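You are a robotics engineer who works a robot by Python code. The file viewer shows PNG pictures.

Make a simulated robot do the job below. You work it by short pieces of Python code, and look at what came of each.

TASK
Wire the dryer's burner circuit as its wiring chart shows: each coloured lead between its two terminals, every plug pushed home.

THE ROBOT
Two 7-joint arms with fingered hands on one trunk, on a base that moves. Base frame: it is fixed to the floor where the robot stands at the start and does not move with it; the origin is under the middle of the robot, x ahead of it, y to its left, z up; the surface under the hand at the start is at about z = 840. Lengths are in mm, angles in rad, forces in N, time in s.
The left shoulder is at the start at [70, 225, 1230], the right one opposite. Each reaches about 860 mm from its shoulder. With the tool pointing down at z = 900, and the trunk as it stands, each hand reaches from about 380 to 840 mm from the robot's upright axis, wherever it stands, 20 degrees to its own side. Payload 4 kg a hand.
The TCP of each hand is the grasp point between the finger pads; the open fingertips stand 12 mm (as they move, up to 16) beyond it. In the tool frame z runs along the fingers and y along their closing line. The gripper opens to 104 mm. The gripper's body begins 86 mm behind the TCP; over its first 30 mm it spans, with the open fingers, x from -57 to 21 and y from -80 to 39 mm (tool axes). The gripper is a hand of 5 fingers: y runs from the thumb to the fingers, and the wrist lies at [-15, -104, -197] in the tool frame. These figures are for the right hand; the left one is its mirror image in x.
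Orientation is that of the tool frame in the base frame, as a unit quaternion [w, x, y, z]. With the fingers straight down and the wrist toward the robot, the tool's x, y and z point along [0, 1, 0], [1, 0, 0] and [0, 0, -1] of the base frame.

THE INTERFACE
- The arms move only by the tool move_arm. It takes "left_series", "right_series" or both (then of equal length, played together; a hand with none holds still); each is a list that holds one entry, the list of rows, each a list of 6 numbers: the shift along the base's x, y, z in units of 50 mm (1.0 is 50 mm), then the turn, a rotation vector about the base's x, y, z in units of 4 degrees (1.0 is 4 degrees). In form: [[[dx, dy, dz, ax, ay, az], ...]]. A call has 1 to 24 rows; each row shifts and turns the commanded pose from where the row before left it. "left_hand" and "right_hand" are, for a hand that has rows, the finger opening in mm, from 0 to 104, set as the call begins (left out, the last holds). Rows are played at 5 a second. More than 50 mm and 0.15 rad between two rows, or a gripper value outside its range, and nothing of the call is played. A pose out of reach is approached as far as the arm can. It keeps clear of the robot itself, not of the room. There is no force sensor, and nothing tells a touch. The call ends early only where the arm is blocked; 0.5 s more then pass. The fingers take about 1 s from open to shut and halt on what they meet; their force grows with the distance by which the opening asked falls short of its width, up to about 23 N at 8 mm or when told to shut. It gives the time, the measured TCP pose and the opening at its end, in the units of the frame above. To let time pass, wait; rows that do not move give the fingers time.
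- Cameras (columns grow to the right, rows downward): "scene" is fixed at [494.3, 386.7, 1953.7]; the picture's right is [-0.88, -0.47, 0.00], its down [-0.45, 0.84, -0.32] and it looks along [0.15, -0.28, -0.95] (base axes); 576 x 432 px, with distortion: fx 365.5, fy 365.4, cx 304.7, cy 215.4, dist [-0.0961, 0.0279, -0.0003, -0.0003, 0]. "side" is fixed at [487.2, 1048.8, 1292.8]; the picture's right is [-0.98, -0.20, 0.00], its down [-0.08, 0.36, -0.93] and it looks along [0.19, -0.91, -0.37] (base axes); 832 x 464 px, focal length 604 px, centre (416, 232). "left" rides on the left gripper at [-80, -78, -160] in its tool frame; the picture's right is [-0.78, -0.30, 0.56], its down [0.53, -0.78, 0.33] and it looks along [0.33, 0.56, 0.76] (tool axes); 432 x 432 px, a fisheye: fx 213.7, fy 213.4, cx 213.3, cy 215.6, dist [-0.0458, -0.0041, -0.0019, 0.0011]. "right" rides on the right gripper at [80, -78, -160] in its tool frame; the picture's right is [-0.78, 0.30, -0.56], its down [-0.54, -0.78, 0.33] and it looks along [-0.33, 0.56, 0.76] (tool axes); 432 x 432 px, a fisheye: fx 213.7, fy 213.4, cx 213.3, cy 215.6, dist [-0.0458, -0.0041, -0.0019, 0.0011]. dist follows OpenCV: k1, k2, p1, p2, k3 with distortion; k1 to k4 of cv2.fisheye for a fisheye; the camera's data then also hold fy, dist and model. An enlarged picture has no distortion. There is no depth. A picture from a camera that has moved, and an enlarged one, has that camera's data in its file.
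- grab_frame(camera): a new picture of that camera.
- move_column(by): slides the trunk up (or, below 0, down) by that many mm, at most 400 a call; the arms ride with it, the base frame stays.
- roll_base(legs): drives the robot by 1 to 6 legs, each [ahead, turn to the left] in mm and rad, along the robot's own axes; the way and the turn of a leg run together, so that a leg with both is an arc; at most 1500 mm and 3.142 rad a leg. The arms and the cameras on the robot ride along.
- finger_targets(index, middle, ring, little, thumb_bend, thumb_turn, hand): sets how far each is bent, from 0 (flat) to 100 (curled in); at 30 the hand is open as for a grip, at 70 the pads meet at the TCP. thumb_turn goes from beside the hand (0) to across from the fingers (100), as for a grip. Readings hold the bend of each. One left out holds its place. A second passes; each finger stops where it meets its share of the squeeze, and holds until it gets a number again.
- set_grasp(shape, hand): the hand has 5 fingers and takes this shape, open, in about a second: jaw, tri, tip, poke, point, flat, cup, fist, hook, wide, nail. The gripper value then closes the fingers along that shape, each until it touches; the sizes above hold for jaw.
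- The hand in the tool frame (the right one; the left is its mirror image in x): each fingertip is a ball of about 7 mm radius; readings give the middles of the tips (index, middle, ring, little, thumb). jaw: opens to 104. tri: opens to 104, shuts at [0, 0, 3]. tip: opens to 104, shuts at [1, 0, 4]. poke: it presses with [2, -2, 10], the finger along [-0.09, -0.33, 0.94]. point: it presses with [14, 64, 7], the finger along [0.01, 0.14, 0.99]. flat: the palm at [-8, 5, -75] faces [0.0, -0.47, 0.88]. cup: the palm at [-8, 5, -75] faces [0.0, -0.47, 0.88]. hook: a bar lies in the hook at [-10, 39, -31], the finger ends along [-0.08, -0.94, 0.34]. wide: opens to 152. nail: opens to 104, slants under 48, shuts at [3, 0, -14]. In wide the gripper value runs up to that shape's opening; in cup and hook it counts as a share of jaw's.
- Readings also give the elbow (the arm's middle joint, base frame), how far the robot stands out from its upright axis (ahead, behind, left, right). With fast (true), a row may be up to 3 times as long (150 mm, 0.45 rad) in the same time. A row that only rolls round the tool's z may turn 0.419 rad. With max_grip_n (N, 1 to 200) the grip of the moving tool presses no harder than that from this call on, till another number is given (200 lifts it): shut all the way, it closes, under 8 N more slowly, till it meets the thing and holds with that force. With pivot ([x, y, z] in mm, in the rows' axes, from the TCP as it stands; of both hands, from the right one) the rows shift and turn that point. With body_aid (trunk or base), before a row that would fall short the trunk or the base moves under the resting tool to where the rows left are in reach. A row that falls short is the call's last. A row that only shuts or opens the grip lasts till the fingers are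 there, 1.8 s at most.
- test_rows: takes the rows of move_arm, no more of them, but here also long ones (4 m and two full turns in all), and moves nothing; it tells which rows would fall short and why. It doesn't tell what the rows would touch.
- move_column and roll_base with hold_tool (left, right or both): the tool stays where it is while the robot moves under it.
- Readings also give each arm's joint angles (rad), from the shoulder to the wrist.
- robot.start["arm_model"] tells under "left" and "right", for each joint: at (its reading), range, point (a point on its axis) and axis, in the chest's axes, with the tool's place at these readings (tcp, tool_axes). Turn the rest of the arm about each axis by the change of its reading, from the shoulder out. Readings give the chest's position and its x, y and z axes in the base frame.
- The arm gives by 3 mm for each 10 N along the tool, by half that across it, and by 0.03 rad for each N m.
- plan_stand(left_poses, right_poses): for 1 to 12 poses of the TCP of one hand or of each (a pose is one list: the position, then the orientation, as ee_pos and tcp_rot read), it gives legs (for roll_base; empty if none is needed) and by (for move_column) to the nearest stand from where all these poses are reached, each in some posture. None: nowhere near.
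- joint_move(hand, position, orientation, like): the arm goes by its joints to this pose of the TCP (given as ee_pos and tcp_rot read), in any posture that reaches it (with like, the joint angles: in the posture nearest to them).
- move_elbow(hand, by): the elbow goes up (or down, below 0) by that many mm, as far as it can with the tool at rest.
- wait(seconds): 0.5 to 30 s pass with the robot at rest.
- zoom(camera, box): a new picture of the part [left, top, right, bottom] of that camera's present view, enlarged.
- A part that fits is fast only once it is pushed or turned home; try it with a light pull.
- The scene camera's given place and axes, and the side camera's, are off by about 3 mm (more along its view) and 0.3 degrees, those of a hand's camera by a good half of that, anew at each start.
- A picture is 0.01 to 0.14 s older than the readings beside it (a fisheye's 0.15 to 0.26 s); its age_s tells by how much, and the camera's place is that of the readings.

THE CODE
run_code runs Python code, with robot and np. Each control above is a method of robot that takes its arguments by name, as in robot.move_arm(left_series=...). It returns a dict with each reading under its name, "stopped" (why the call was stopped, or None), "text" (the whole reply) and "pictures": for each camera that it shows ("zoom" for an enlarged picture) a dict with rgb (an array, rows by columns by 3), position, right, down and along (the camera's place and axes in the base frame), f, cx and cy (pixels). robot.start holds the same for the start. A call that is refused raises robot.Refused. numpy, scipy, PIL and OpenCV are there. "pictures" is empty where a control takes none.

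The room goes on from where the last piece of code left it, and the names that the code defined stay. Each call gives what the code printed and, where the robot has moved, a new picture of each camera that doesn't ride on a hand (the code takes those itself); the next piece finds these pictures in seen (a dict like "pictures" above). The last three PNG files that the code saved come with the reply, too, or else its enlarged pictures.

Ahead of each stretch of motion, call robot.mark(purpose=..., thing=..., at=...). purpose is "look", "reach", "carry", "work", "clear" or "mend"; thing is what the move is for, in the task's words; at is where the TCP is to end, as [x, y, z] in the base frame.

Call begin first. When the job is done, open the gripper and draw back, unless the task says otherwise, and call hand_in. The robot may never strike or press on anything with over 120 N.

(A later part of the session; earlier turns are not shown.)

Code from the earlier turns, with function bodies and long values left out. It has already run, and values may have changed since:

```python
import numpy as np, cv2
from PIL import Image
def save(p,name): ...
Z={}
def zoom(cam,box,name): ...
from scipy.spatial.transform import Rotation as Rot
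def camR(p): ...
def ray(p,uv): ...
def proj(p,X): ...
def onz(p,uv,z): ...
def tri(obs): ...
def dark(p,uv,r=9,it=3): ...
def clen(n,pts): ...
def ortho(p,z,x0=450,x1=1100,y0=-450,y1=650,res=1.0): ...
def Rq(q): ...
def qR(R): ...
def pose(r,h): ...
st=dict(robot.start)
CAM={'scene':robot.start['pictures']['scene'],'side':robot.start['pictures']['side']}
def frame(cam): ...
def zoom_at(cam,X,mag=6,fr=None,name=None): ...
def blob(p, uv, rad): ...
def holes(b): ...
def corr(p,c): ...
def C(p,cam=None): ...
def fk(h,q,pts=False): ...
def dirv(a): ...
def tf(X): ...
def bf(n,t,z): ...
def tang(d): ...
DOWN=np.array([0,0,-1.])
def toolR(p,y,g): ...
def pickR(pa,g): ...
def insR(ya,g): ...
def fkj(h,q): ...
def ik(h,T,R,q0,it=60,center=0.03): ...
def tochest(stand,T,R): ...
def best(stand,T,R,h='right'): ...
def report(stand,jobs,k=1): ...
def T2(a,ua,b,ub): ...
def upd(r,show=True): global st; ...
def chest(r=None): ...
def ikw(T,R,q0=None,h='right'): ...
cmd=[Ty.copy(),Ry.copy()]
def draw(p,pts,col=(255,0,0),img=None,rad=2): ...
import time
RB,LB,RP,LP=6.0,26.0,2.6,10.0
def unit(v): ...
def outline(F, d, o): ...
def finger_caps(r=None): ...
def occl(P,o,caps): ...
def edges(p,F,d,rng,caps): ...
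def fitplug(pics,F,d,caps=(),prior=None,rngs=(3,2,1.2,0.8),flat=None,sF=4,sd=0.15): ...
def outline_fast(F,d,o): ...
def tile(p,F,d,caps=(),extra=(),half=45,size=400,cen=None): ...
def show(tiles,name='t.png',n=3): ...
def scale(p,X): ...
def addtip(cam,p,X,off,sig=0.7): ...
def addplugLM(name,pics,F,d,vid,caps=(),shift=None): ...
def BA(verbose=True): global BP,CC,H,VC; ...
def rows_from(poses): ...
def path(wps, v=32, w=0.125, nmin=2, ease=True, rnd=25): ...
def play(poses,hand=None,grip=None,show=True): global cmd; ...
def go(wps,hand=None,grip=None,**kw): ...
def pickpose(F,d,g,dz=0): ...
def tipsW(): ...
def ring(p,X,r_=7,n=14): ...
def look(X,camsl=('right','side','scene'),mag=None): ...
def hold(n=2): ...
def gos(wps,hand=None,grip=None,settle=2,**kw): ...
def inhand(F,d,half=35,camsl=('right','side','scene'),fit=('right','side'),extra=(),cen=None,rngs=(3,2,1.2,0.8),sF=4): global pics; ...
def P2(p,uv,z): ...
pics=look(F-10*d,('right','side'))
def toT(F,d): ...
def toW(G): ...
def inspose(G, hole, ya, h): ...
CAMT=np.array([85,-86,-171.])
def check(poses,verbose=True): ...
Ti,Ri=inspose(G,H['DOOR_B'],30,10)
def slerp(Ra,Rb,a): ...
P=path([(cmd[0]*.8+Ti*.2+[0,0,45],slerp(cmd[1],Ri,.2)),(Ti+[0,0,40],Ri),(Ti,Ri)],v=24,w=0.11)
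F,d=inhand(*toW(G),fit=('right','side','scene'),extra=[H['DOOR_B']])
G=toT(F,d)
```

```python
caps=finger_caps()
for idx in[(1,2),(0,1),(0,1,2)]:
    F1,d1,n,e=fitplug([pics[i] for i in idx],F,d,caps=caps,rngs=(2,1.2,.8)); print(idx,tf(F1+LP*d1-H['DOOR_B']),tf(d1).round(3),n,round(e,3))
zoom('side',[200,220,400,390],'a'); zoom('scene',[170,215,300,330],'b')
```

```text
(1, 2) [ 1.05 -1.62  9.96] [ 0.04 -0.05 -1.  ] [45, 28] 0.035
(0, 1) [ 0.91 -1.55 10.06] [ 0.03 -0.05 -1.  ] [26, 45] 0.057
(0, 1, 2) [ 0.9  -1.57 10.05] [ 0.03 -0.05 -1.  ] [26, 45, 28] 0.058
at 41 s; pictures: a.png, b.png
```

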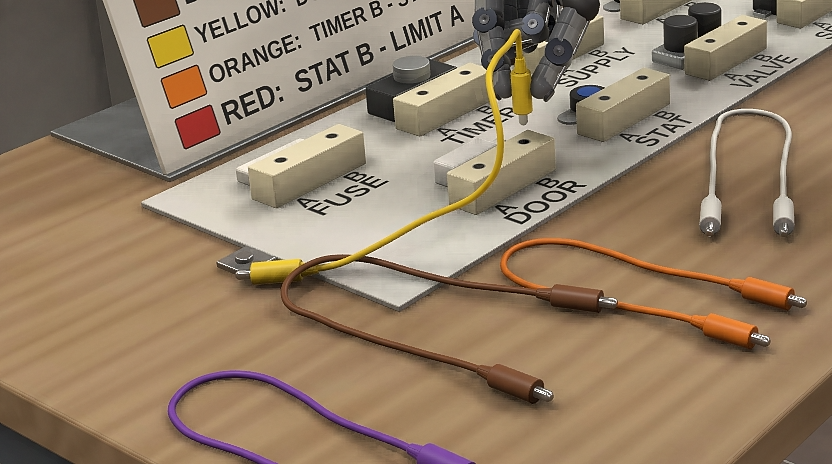

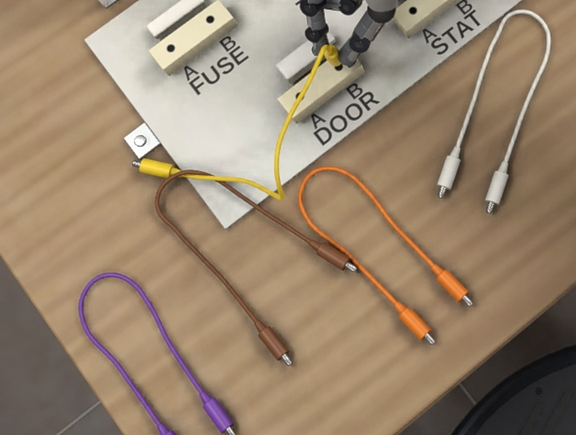

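```python
def aligned(F,d,hole,h):
    # commanded pose that makes the measured plug upright with its tip h over the mouth
    tip=F+LP*d; ax=np.cross(d,DOWN); dR=Rot.from_rotvec(ax/max(np.linalg.norm(ax),1e-9)*np.arccos(np.clip(d@DOWN,-1,1))).as_matrix()
    return hole+[0,0,h]+dR@(cmd[0]-tip),dR@cmd[1]
hole=H['DOOR_B']
Ta,Ra=aligned(F,d,hole,3)
robot.mark(purpose='work',thing='yellow plug into DOOR B',at=list(Ta-[0,0,13]))
P=path([(Ta,Ra)],v=4,w=0.04,ease=False)+[(Ta,Ra)]+[(Ta-[0,0,z],Ra) for z in(3,6,9,11,13)]
play(P+[P[-1]]*2); time.sleep(.6)
F,d=inhand(*toW(G),fit=('right','side','scene'),extra=[hole],half=30); G=toT(F,d)
print('front-hole',tf(F-hole))
```

```text
t 42.8 stop None TCP [660.5 479.4 886.3] gap 2.4 q [ 0.12  0.92 -0.58  1.49  2.08 -0.6  -0.4 ] elb [ 413.  133. 1136.] chest z 1338.1
   err [ 1.  -0.2  2.1] [ 0.2  -0.03 -0.4 ] tips [1.4, 11.3, 4.9] [0.4, -9.5, 2.8]
F [657.2 483.5 869.1] d [-0.09 -0.03 -1.  ] n [23, 31, 31] e 0.07 | tool F [-9.5 -1.1 15.2] gamma -48.1 dy -6.0
front-hole [ 0.5  -0.49  1.74]
at 43 s; pictures: scene, side, t.png
```

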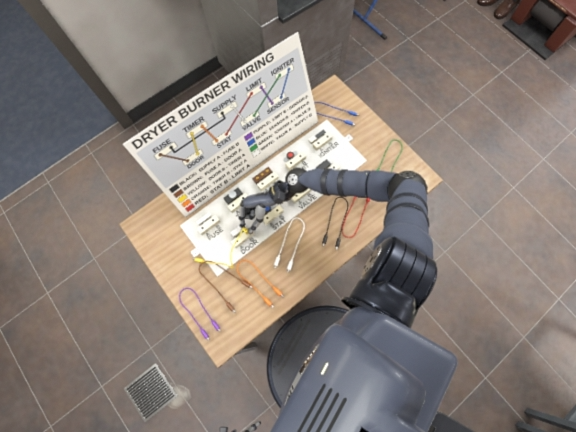

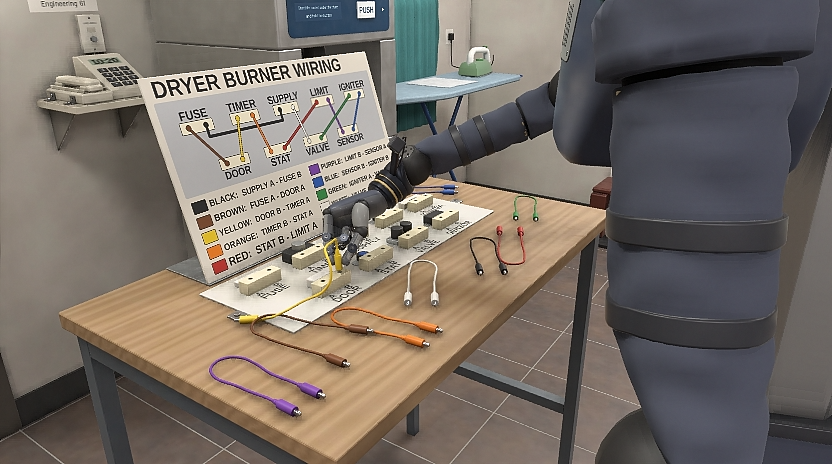

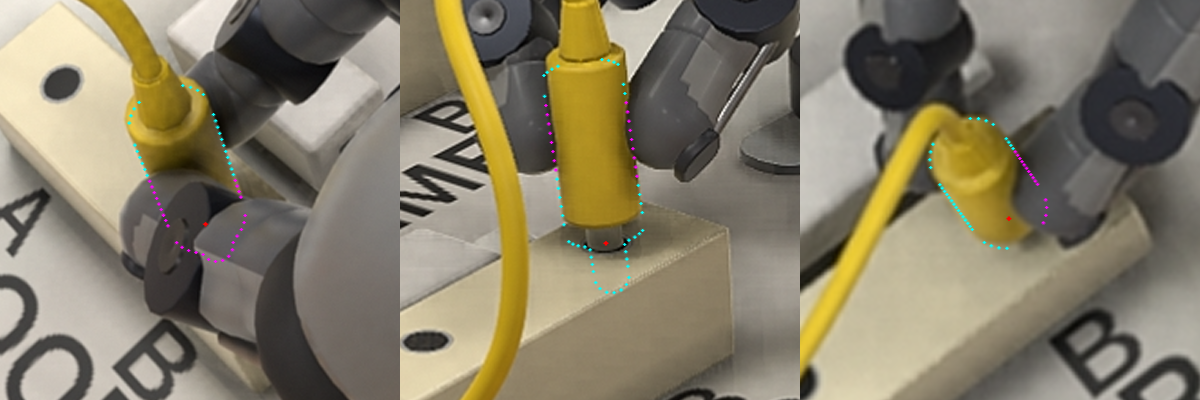

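```python
_outline0=outline
ZMIN=-1e9
def outline(F,d,o):
    P,N,K,vis=_outline0(F,d,o); return P,N,K,vis&(P[:,2]>ZMIN)
def fitins(hole,F,d,ps=None):
    # plug with its pin in the socket: try several depths
    global ZMIN
    ZMIN=hole[2]+0.8; caps=finger_caps(); out=[]; ps=ps or pics
    for h in(0,2,4,6,8):
        F1,d1,n,e=fitplug(ps,hole+[0,0,h],d,caps=caps,rngs=(1.5,1.0,0.7),sF=3)
        sc=0
        for p in ps:
            q=C(p); P=outline_fast(F1,d1,q['position']); uv=proj(q,P)
            sc+=sum(w*np.exp(-(((uv[i]-t)@nn)/s_/0.3)**2) for i,t,nn,s_,w in edges(p,F1,d1,0.7,caps))
        out.append((sc,F1,d1))
    out.sort(key=lambda a:-a[0]); sc,F1,d1=out[0]
    print('front-hole',tf(F1-hole).round(1),'tilt(n,t) deg',np.degrees(tf(-d1)[:2]).round(1),'scores',[(round(a[0]),round(a[1][2]-hole[2],1)) for a in out])
    show([tile(p,F1,d1,caps=caps,extra=[hole],half=25) for p in pics]); ZMIN=-1e9
    return F1,d1
F,d=fitins(hole,F,d); G=toT(F,d); print(G)
```

```text
front-hole [ 0.8 -0.2  4.7] tilt(n,t) deg [4.5 0.9] scores [(59, np.float64(4.7)), (58, np.float64(4.8)), (54, np.float64(5.0)), (51, np.float64(1.8)), (51, np.float64(1.6))]
(array([-7.24, -0.74, 13.35]), array([-0.73, -0.09,  0.67]))
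at 43 s; pictures: t.png
```

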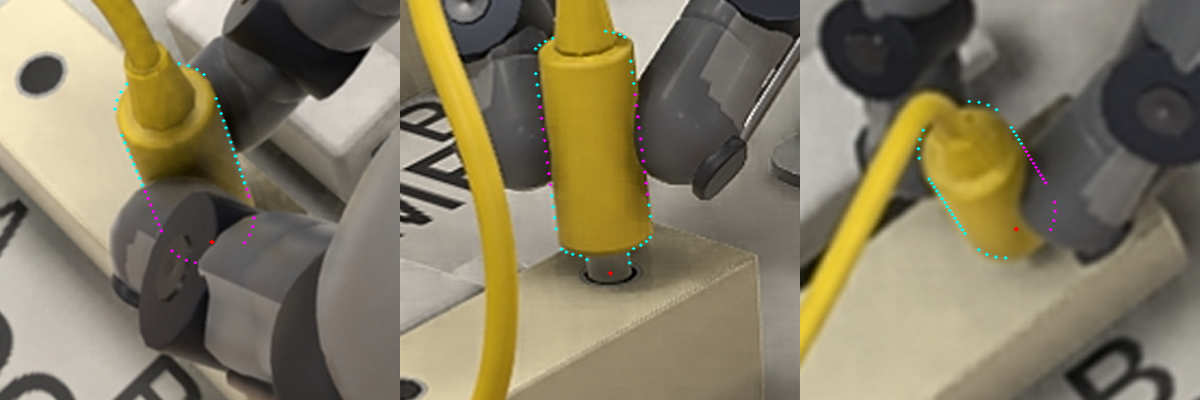

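```python
off=(F-14*d-hole); off[2]=0
T1=cmd[0]-off*0.9
play([(T1,cmd[1])]*3,hand=0,grip=18)
play([(T1-[0,0,z],cmd[1]) for z in(1.5,3,4.5,4.5,4.5)]); time.sleep(.6)
pics=look(hole+[0,0,12]); F,d=fitins(hole,F,DOWN); G=toT(F,d); print(G)
```

```text
t 43.5 stop None TCP [658.3 478.8 887.3] gap 2.9 q [ 0.11  0.92 -0.58  1.5   2.08 -0.6  -0.4 ] elb [ 413.  131. 1134.] chest z 1338.1
   err [ 0.4 -0.8  3.1] [ 0.18 -0.22 -0.4 ] tips [2.7, 10.5, 5.3] [0.1, -9.9, 1.4]
t 44.7 stop None TCP [660.3 478.5 884.5] gap 2.6 q [ 0.11  0.91 -0.57  1.48  2.08 -0.6  -0.41] elb [ 410.  133. 1127.] chest z 1338.1
   err [ 2.4 -1.2  4.8] [ 0.26 -0.28 -0.44] tips [2.7, 10.5, 5.3] [0.8, -9.1, 2.9]
front-hole [0.2 0.  3.6] tilt(n,t) deg [0.3 0.4] scores [(66, np.float64(3.6)), (64, np.float64(3.6)), (63, np.float64(3.7)), (48, np.float64(4.4)), (47, np.float64(1.2))]
(array([-5.95, -0.43, 13.81]), array([-0.76, -0.02,  0.65]))
at 45 s; pictures: scene, side, t.png
```

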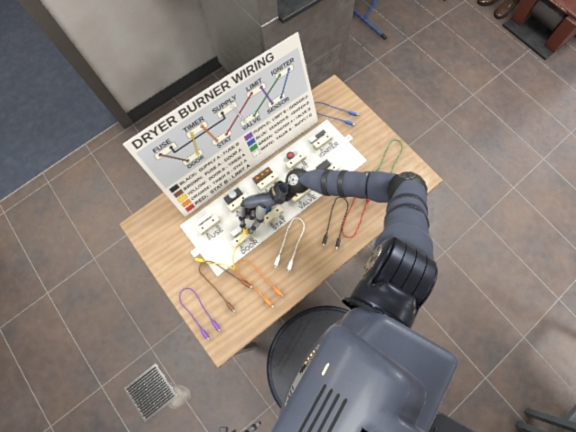

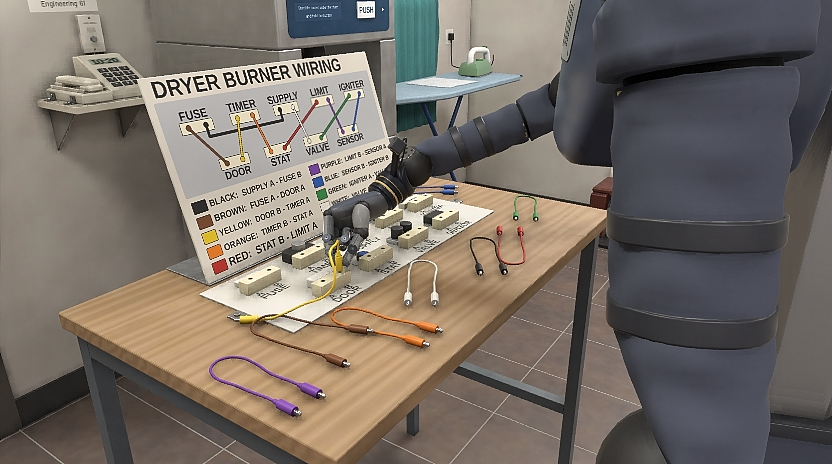

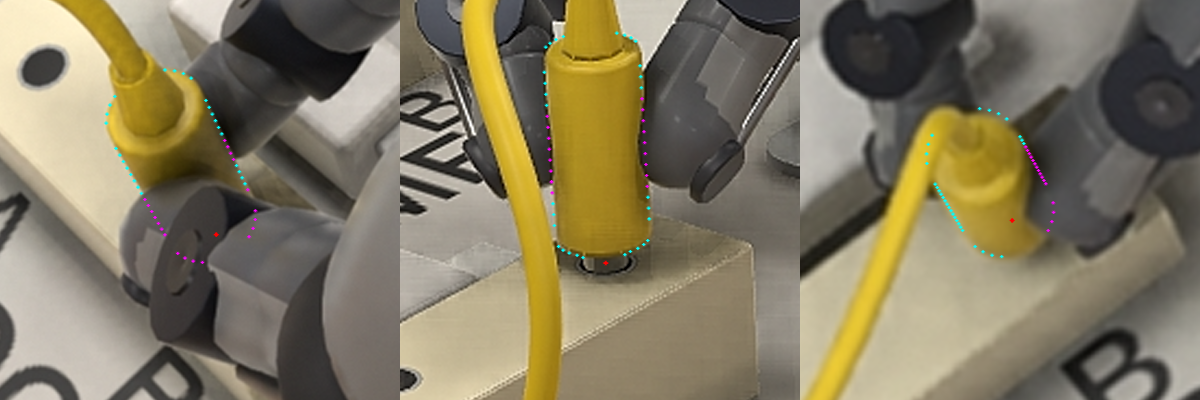

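```python
T1=cmd[0].copy()
play([(T1-[0,0,z],cmd[1]) for z in(1.7,3.4,5,5,5)],hand=0,grip=23); time.sleep(.6)
pics=look(hole+[0,0,12]); F,d=fitins(hole,F,DOWN); G=toT(F,d); print(G)
```

```text
t 46.2 stop None TCP [662.2 475.9 876. ] gap 3.5 q [ 0.11  0.9  -0.57  1.46  2.08 -0.61 -0.43] elb [ 411.  135. 1128.] chest z 1338.7
   err [ 4.3 -3.8  1.3] [ 0.18 -0.15 -0.55] tips [2.1, 6.1, 3.7] [1.0, -4.8, 1.3]
front-hole [-1.   1.3  1. ] tilt(n,t) deg [ 1.2 -0.9] scores [(48, np.float64(1.0)), (44, np.float64(2.5)), (40, np.float64(7.6)), (40, np.float64(-1.2)), (37, np.float64(5.3))]
(array([ 1.73, -1.17, 13.56]), array([-0.74, -0.02,  0.68]))
at 46 s; pictures: scene, side, t.png
```

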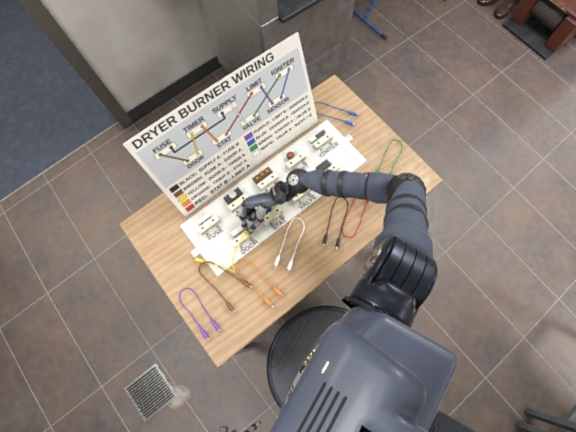

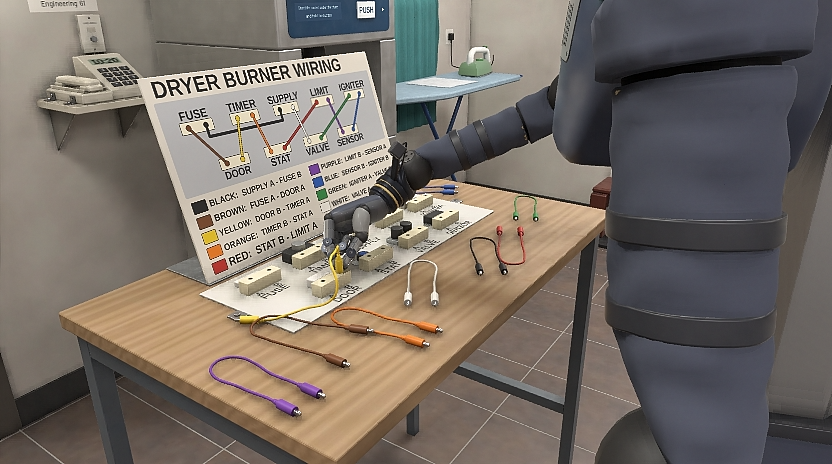

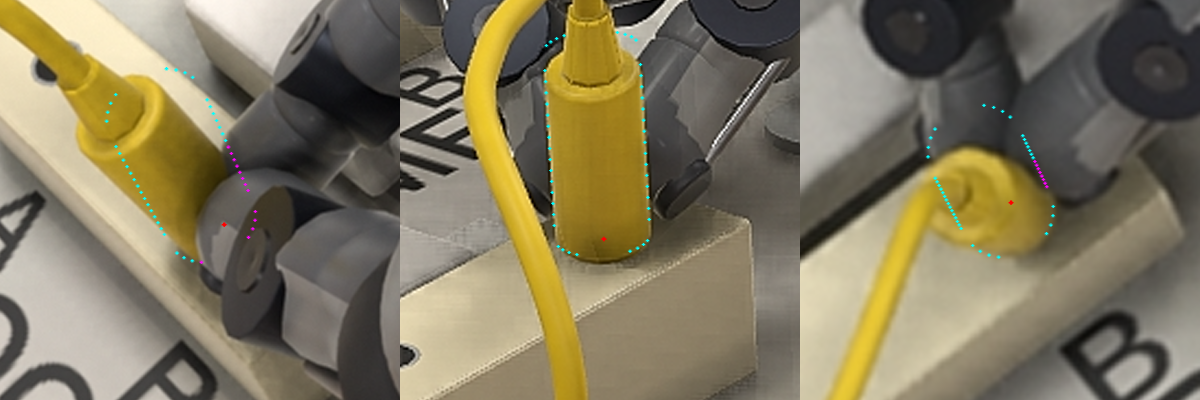

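```python
robot.mark(purpose='mend',thing='yellow plug in DOOR B (pinch slid off)',at=list(cmd[0]+[0,0,8]))
T1=cmd[0].copy()
play([(T1+[0,0,z],cmd[1]) for z in(0,2,5,8,8,8)],hand=24); time.sleep(.6)
pics=look(hole+[0,0,12]); F,d=fitins(hole,F,DOWN); G=toT(F,d); print(G)
```

```text
t 48.1 stop None TCP [658.5 479.8 882.4] gap 22.1 q [ 0.11  0.91 -0.58  1.49  2.07 -0.6  -0.41] elb [ 412.  135. 1134.] chest z 1338.7
   err [ 0.7  0.1 -0.3] [ 0.02 -0.08 -0.33] tips [-0.8, 18.9, 4.6] [0.4, -20.1, 3.7]
front-hole [0.3 0.  0.7] tilt(n,t) deg [-2.9  3.7] scores [(80, np.float64(0.7)), (78, np.float64(0.5)), (77, np.float64(0.6)), (73, np.float64(4.9)), (69, np.float64(6.1))]
(array([-7.88,  0.53, 12.82]), array([-0.8, -0. ,  0.6]))
at 48 s; pictures: scene, side, t.png
```

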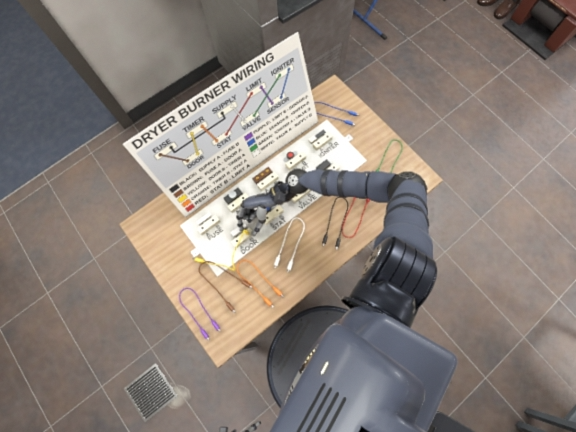

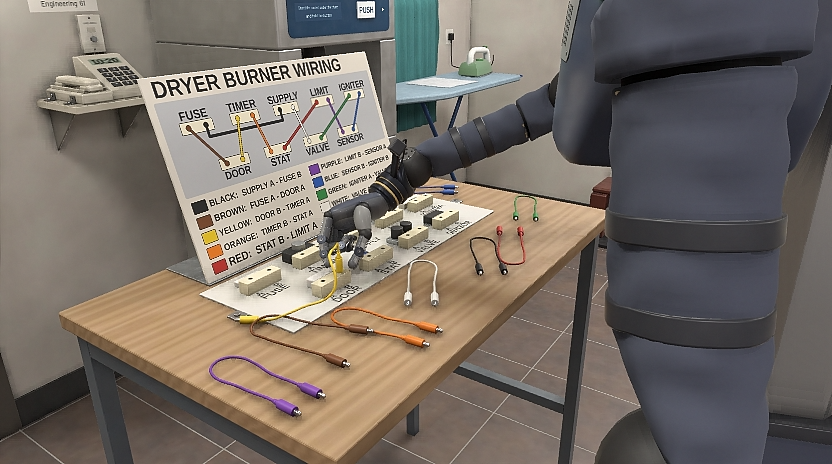

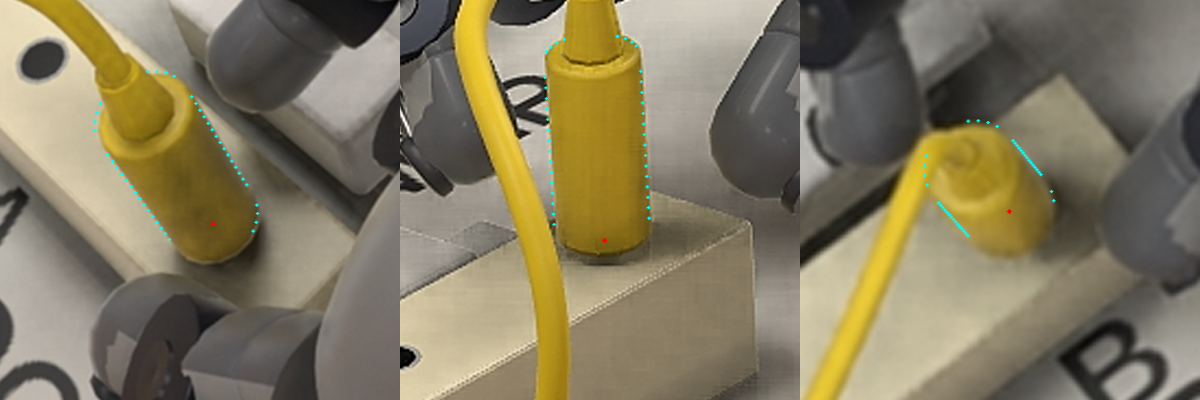

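```python
Rr=cmd[1]; ell=-Rr[:,2].copy(); ell[2]=0; ell=unit(ell)
CP=np.array([0.7,0.3,3.8])
T1=hole+[0,0,16.5]-ell*0.8-Rr@CP
go([(T1,Rr)],v=5,ease=False)
play(hold(4),hand=0,grip=12)
robot.mark(purpose='work',thing='press yellow plug home in DOOR B',at=list(T1))
play([(T1-(np.array([0,0,1.])+0.4*ell)*z,Rr) for z in(1.5,3,4.5,4.5,4.5)]); time.sleep(.6)
pics=look(hole+[0,0,12]); F,d=fitins(hole,F,DOWN); G=toT(F,d); print(G)
```

```text
t 48.8 stop None TCP [658.6 483.2 884.7] gap 22.1 q [ 0.12  0.92 -0.58  1.5   2.06 -0.59 -0.39] elb [ 412.  132. 1130.] chest z 1338.7
   err [ 0.9  1.5 -1.1] [ 0.02 -0.08 -0.33] tips [-0.8, 18.9, 4.6] [0.4, -20.1, 3.7]
t 50.5 stop None TCP [658.9 482.9 884.3] gap 5.6 q [ 0.12  0.92 -0.58  1.5   2.06 -0.59 -0.39] elb [ 412.  132. 1130.] chest z 1338.7
   err [ 1.3  1.2 -1.5] [ 0.02 -0.08 -0.33] tips [1.9, 9.8, 3.5] [0.7, -11.0, 3.2]
t 51.7 stop None TCP [659.8 482.5 883.3] gap 6.0 q [ 0.12  0.91 -0.58  1.49  2.06 -0.59 -0.39] elb [ 414.  137. 1132.] chest z 1338.7
   err [ 3.1 -0.7  2. ] [ 0.21 -0.18 -0.47] tips [1.9, 9.8, 3.5] [0.8, -12.0, 3.1]
front-hole [-0.1  0.6 -0.2] tilt(n,t) deg [-1.9  5.2] scores [(52, np.float64(-0.2)), (45, np.float64(1.4)), (43, np.float64(1.8)), (36, np.float64(7.6)), (35, np.float64(5.3))]
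(array([-9.88, -2.07, 13.14]), array([-0.81, -0.03,  0.58]))
at 52 s; pictures: scene, side, t.png
```

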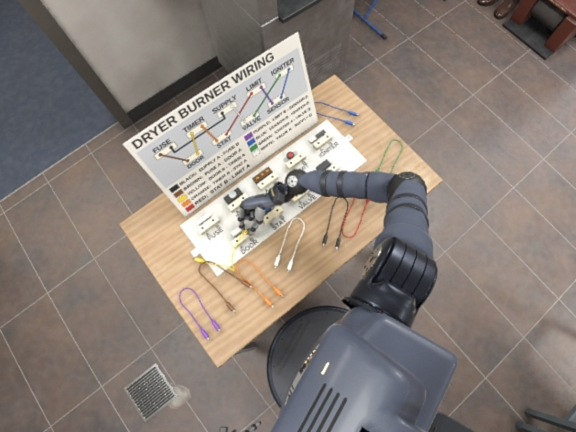

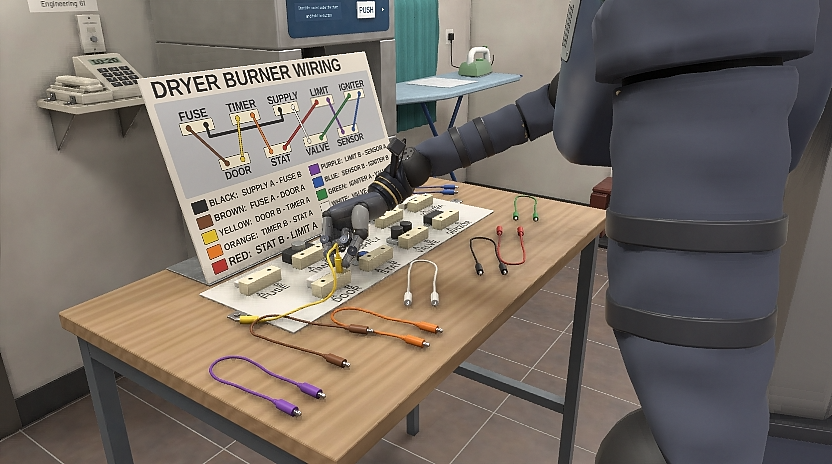

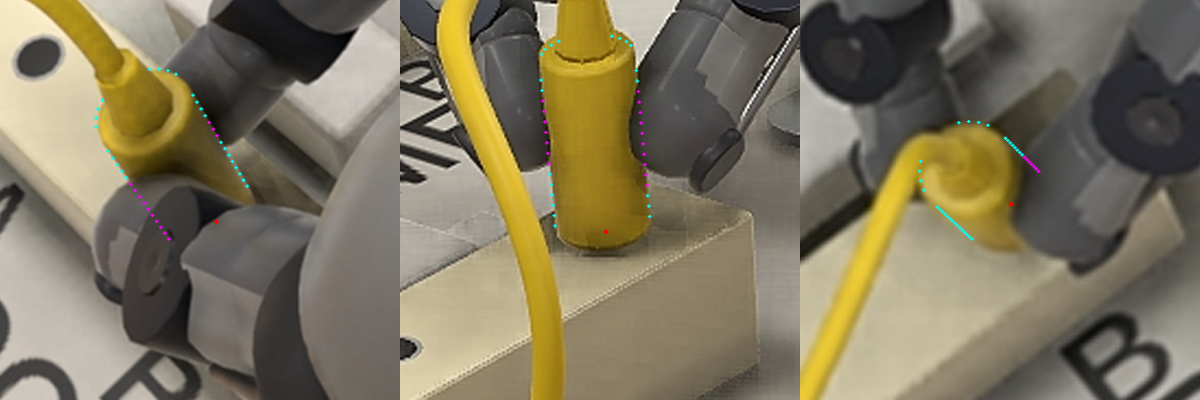

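```python
robot.mark(purpose='work',thing='light pull on yellow plug in DOOR B',at=list(T1+[0,0,2.5]))
T2_=T1+[0,0,2.5]+ell*1.8+dirv(-90)*0.7
P=path([(T2_,Rr)],v=2.5,ease=False); play(P+[P[-1]]*2); time.sleep(.6)
pics=look(hole+[0,0,12]); F,d=fitins(hole,F,DOWN); G=toT(F,d); print(G)
```

```text
t 53.0 stop None TCP [658.8 479.7 886.7] gap 5.5 q [ 0.11  0.92 -0.58  1.5   2.06 -0.59 -0.39] elb [ 409.  131. 1132.] chest z 1338.7
   err [ 0.3  0.3 -1.6] [ 0.01  0.07 -0.26] tips [1.9, 9.8, 3.5] [-1.0, -9.9, 2.6]
front-hole [-0.1 -0.7  0.8] tilt(n,t) deg [-0.9 -0.6] scores [(48, np.float64(0.8)), (46, np.float64(0.9)), (45, np.float64(1.2)), (33, np.float64(3.3)), (30, np.float64(6.9))]
(array([-11.11,  -0.29,  15.39]), array([-0.75,  0.01,  0.66]))
at 53 s; pictures: scene, side, t.png
```

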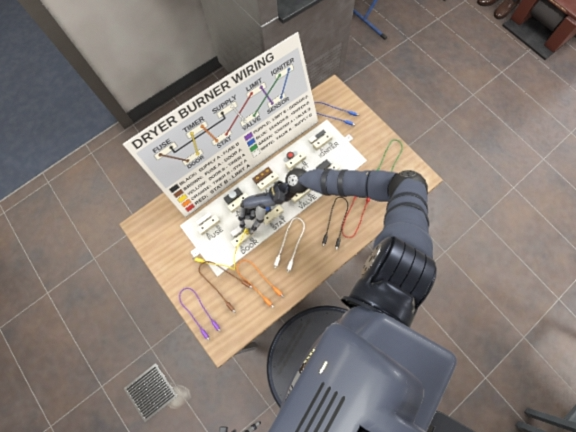

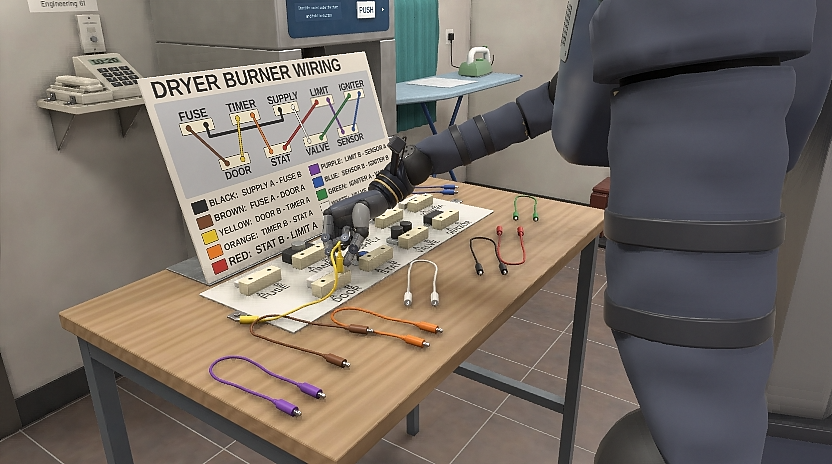

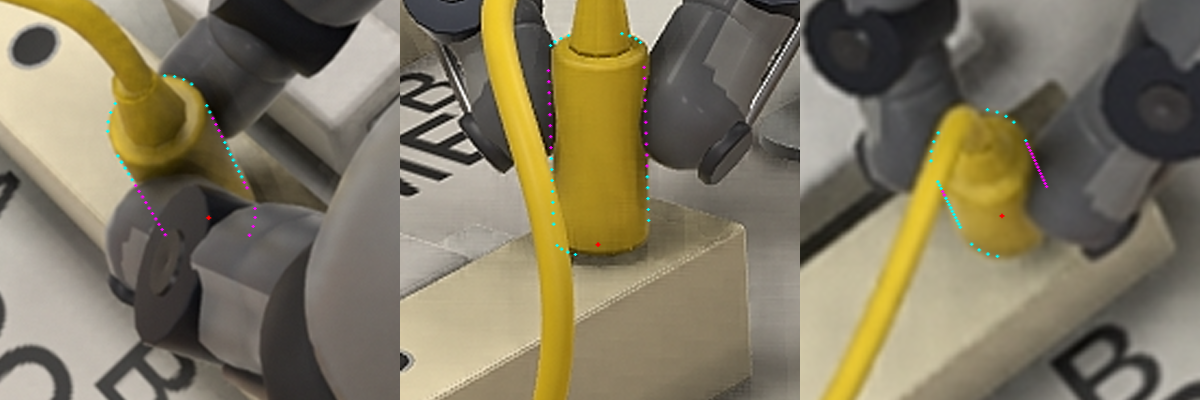

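```python
def outline(F,d,o):
    P,N,K,vis=_outline0(F,d,o); return P,N,K,vis&((P[:,2]>ZMIN)|(K==0))
def fitins(hole,F,d,ps=None,hs=(0,1.5,3,5,7),verbose=True,half=22):
    global ZMIN
    ZMIN=hole[2]+0.8; caps=finger_caps(); out=[]; ps=ps or pics
    def pri(F,d):
        m=F+d*((hole[2]-F[2])/d[2]-0); return (m-hole)[:2]/0.15
    for h in hs:
        F1,d1,n,e=fitplug(ps,hole-d*h,d,caps=caps,rngs=(1.5,1.0,0.7),sF=3,prior=pri)
        sc=0
        for p in ps:
            q=C(p); P=outline_fast(F1,d1,q['position']); uv=proj(q,P)
            sc+=sum(w*np.exp(-(((uv[i]-t)@nn)/s_/0.3)**2) for i,t,nn,s_,w in edges(p,F1,d1,0.7,caps))
        out.append((sc,F1,d1))
    out.sort(key=lambda a:-a[0]); sc,F1,d1=out[0]
    print('front-hole',tf(F1-hole).round(2),'tilt(n,t) deg',np.degrees(tf(-d1)[:2]).round(1),'scores',[(round(a[0]),float(round(a[1][2]-hole[2],1))) for a in out])
    if verbose: show([tile(p,F1,d1,caps=caps,extra=[hole],half=half) for p in pics])
    ZMIN=-1e9
    return F1,d1
F,d=fitins(hole,F,DOWN,ps=pics[1:])
Image.fromarray(tile(pics[1],None,None,cen=hole+[0,0,4],half=14,size=700)).save('a.png')
```

```text
front-hole [-0.37 -0.29  1.35] tilt(n,t) deg [-1.6 -0.8] scores [(31, 1.4), (31, 1.5), (31, 1.4), (28, 5.1), (27, 7.7)]
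at 53 s; pictures: t.png, a.png
```

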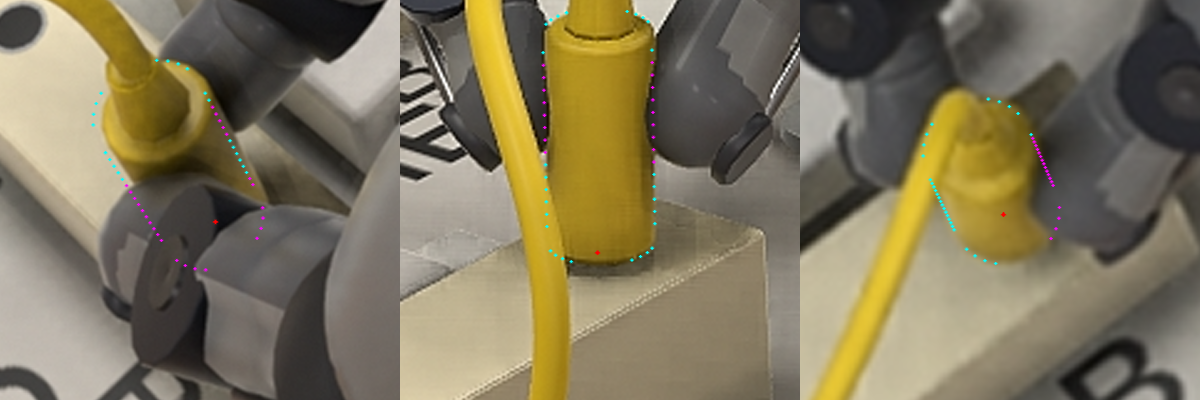

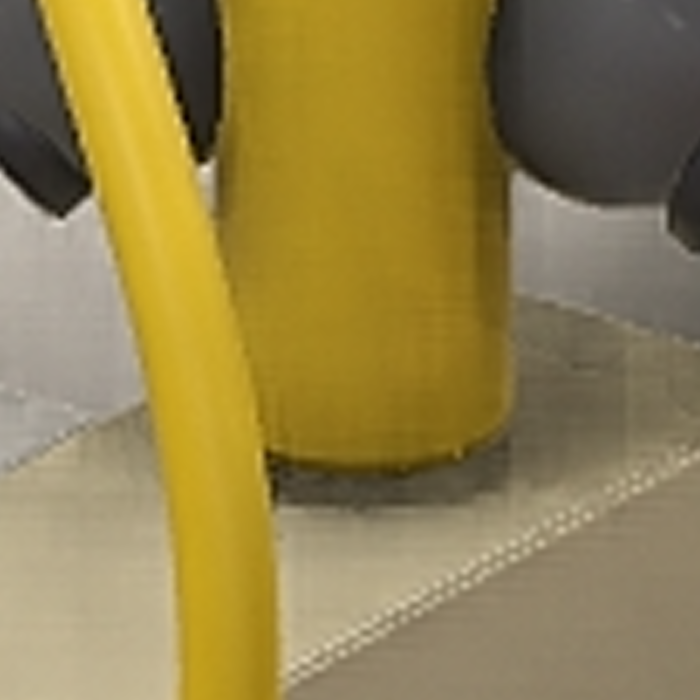

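```python
robot.mark(purpose='work',thing='press yellow plug home in DOOR B',at=list(T1))
Tn=cmd[0]-[0,0,2.5]
play([(Tn-np.array([0,0,1.])*z-0.25*ell*max(z,0),Rr) for z in(0,2,4,6,6,6)],hand=0,grip=14); time.sleep(.6)
pics=look(hole+[0,0,12]); F,d=fitins(hole,F,DOWN,ps=pics[1:]); G=toT(F,d); print(G)
Image.fromarray(tile(pics[1],None,None,cen=hole+[0,0,4],half=14,size=500)).save('a.png')
```

```text
t 54.3 stop None TCP [661.3 480.  884.3] gap 5.6 q [ 0.11  0.91 -0.57  1.48  2.07 -0.61 -0.41] elb [ 409.  136. 1132.] chest z 1339.2
   err [ 3.5 -0.6  4.5] [ 0.15 -0.33 -0.35] tips [3.8, 8.9, 3.8] [1.7, -10.7, 3.3]
front-hole [-0.14  0.01  1.36] tilt(n,t) deg [-2.4  1.3] scores [(32, 1.4), (32, 1.4), (32, 1.4), (26, 5.8), (22, 6.9)]
(array([-7.91, -2.42, 14.58]), array([-0.78,  0.01,  0.63]))
at 54 s; pictures: scene, side, t.png, a.png
```

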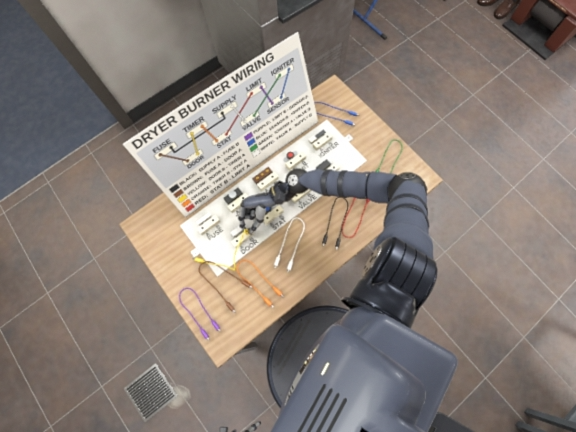

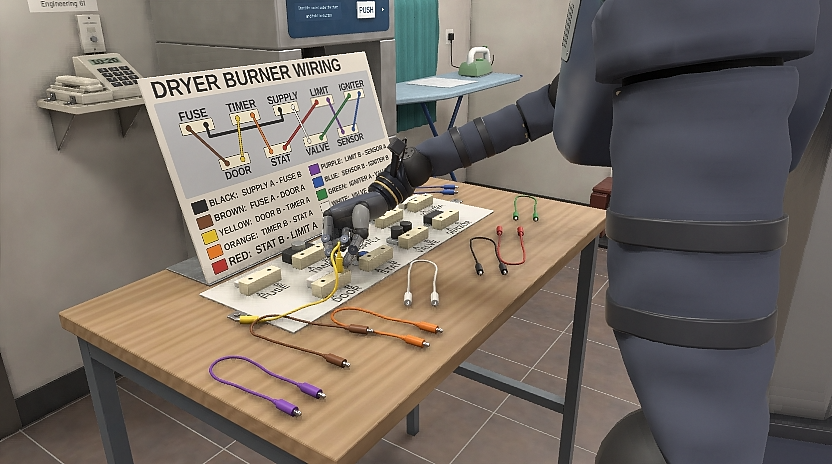

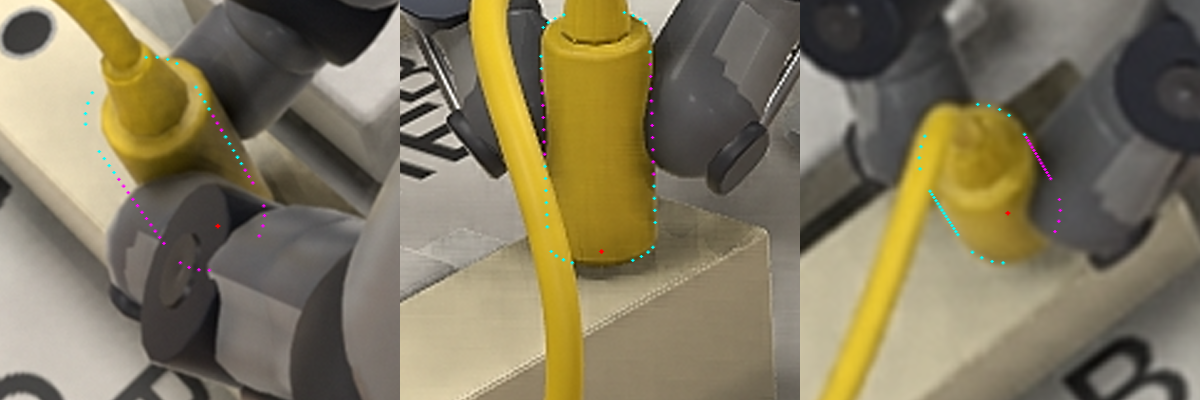

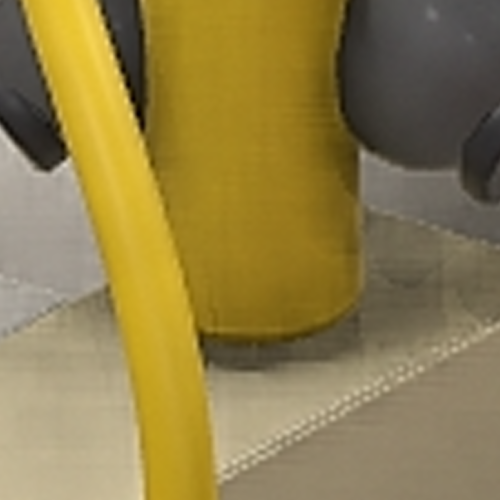

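```python
Tn=cmd[0].copy()
play([(Tn-np.array([0,0,1.])*z-0.3*ell*z,Rr) for z in(1.3,2.6,4,4,4)],hand=0,grip=17); time.sleep(.6)
pics=look(hole+[0,0,12]); F,d=fitins(hole,F,DOWN,ps=pics[1:]); G=toT(F,d); print(G)
Image.fromarray(tile(pics[1],None,None,cen=hole+[0,0,4],half=14,size=500)).save('a.png')
```

```text
t 55.4 stop None TCP [660.1 481.7 882.4] gap 5.4 q [ 0.12  0.9  -0.57  1.47  2.07 -0.61 -0.42] elb [ 409.  138. 1127.] chest z 1339.2
   err [2.9 0.  6.6] [ 0.22 -0.31 -0.18] tips [1.0, 8.9, 4.1] [2.9, -10.0, 2.7]
front-hole [-0.09  0.55 -0.11] tilt(n,t) deg [1.6 3.9] scores [(35, -0.1), (20, -0.3), (16, 6.4), (15, 1.1), (14, 5.2)]
(array([-8.64, -1.95, 13.1 ]), array([-0.78, -0.07,  0.62]))
at 55 s; pictures: scene, side, t.png, a.png
```

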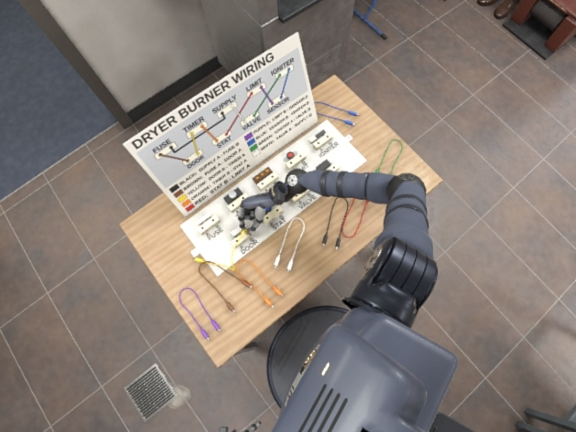

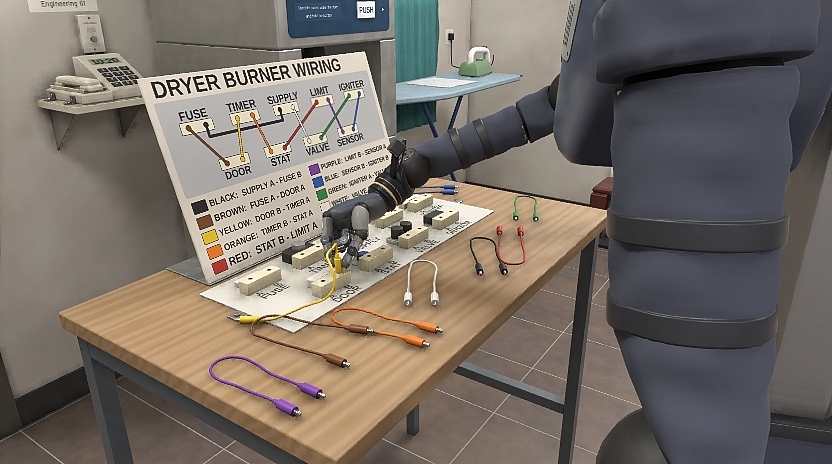

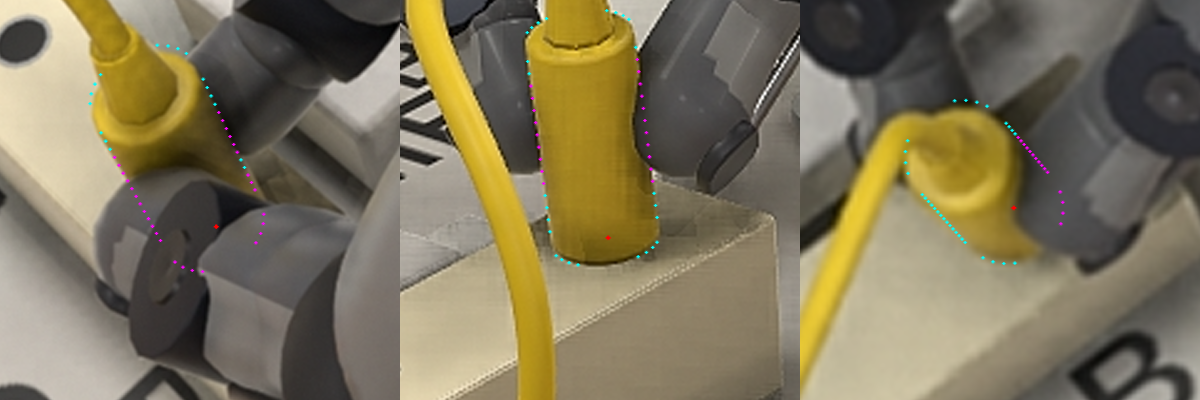

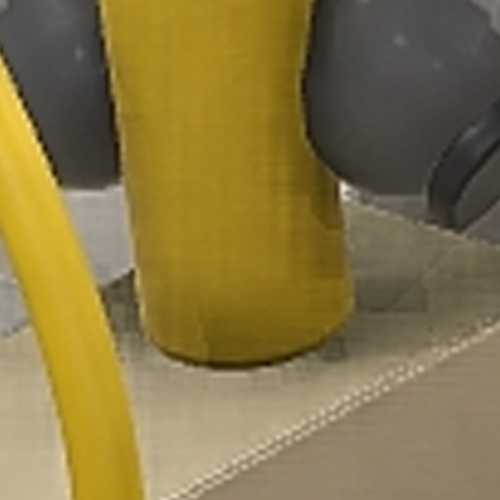

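```python
robot.mark(purpose='work',thing='light pull on yellow plug in DOOR B',at=list(cmd[0]+[0,0,10]))
T2_=cmd[0]+[0,0,10.5]+ell*2.7
P=path([(T2_,Rr)],v=3,ease=False); play(P+[P[-1]]*2,hand=0,grip=10); time.sleep(.6)
pics=look(hole+[0,0,12]); F,d=fitins(hole,F,DOWN,ps=pics[1:]); G=toT(F,d); print(G)
Image.fromarray(tile(pics[1],None,None,cen=hole+[0,0,4],half=14,size=500)).save('a.png')
```

```text
t 56.8 stop None TCP [659.9 479.4 884.6] gap 4.7 q [ 0.11  0.92 -0.57  1.49  2.06 -0.61 -0.39] elb [ 408.  131. 1132.] chest z 1338.7
   err [ 1.4 -0.  -1.7] [ 0.12  0.05 -0.01] tips [1.4, 10.4, 4.5] [-1.2, -11.5, 3.2]
front-hole [-0.24 -0.04 -0.  ] tilt(n,t) deg [-3.5  1.5] scores [(35, -0.0), (35, 0.0), (30, 2.7), (28, 3.8), (28, 7.4)]
(array([-9.24, -0.92, 15.63]), array([-0.79,  0.03,  0.62]))
at 57 s; pictures: scene, side, t.png, a.png
```

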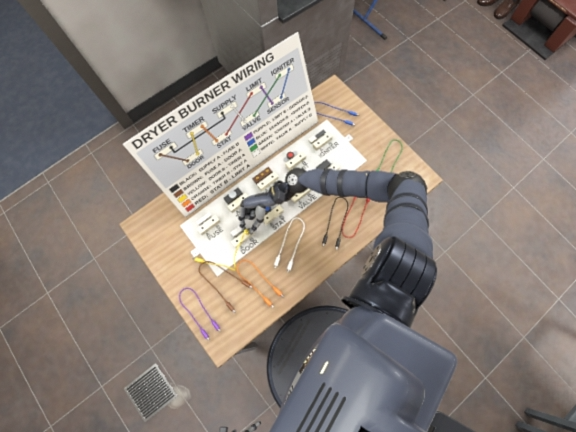

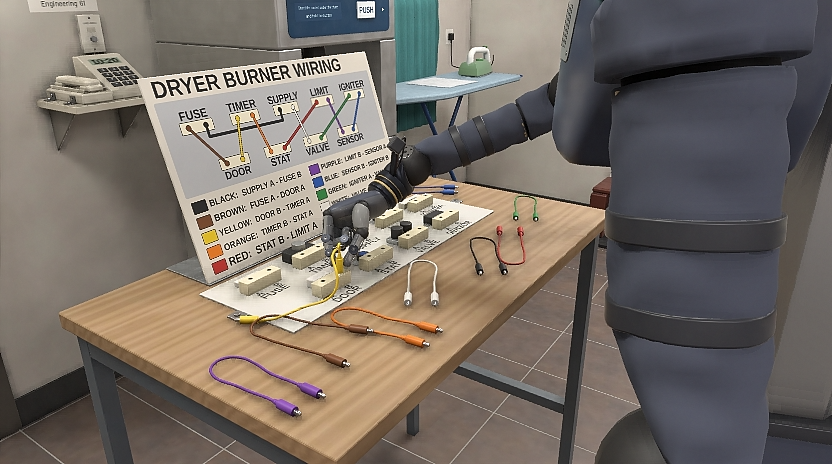

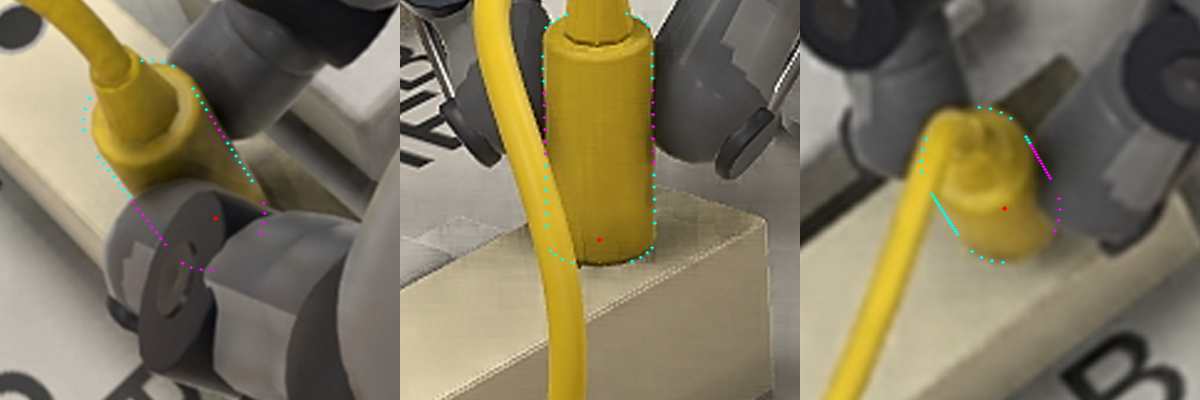

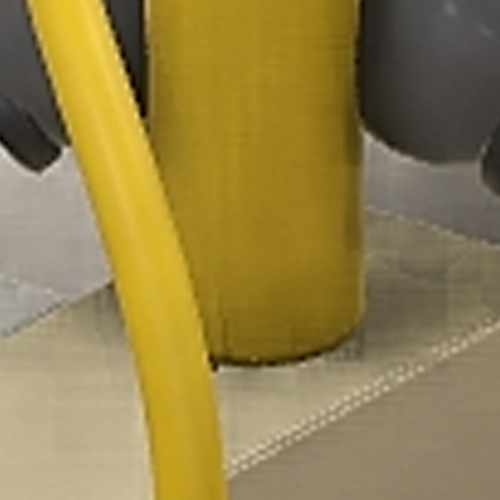

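```python
def view(cam,cen,mag,name='a'):
    p=zoom_at(cam,cen,mag=mag,name=name); save(p,name+'.png'); return p
def orthoview(n0,n1,t0,t1,z=846.5,res=0.5,name='o'):
    X=bf((n0+n1)/2,(t0+t1)/2,z); uv=proj(CAM['scene'],[bf(n,t,z) for n in(n0,n1) for t in(t0,t1)])
    w=max(np.ptp(uv[:,0]),np.ptp(uv[:,1])*4/3)*1.05; p=zoom_at('scene',X,mag=min(6,576/w)); Z[name]=p
    ns=np.arange(n1,n0,-res); ts=np.arange(t1,t0,-res); TT,NN=np.meshgrid(ts,ns)
    Xs=NN.reshape(-1,1)*dirv(0)+TT.reshape(-1,1)*dirv(90)+[0,0,z]
    m=proj(C(p),Xs).reshape(*NN.shape,2).astype(np.float32); img=cv2.remap(p['rgb'],m[...,0],m[...,1],cv2.INTER_CUBIC)
    for n in range(int(np.ceil(n0/50))*50,int(n1),50):
        y=int((n1-n)/res); cv2.line(img,(0,y),(10,y),(255,0,0)); cv2.putText(img,str(n),(12,y+4),0,.4,(200,0,0))
        for t in range(int(np.ceil(t0/50))*50,int(t1),50): cv2.drawMarker(img,(int((t1-t)/res),y),(200,0,0),cv2.MARKER_CROSS,5)
    for t in range(int(np.ceil(t0/50))*50,int(t1),50):
        x=int((t1-t)/res); cv2.putText(img,str(t),(x-12,img.shape[0]-5),0,.4,(200,0,0))
    Image.fromarray(img).save(name+'.png'); return p
orthoview(420,780,440,800)
```

```text
at 57 s; pictures: o.png
```

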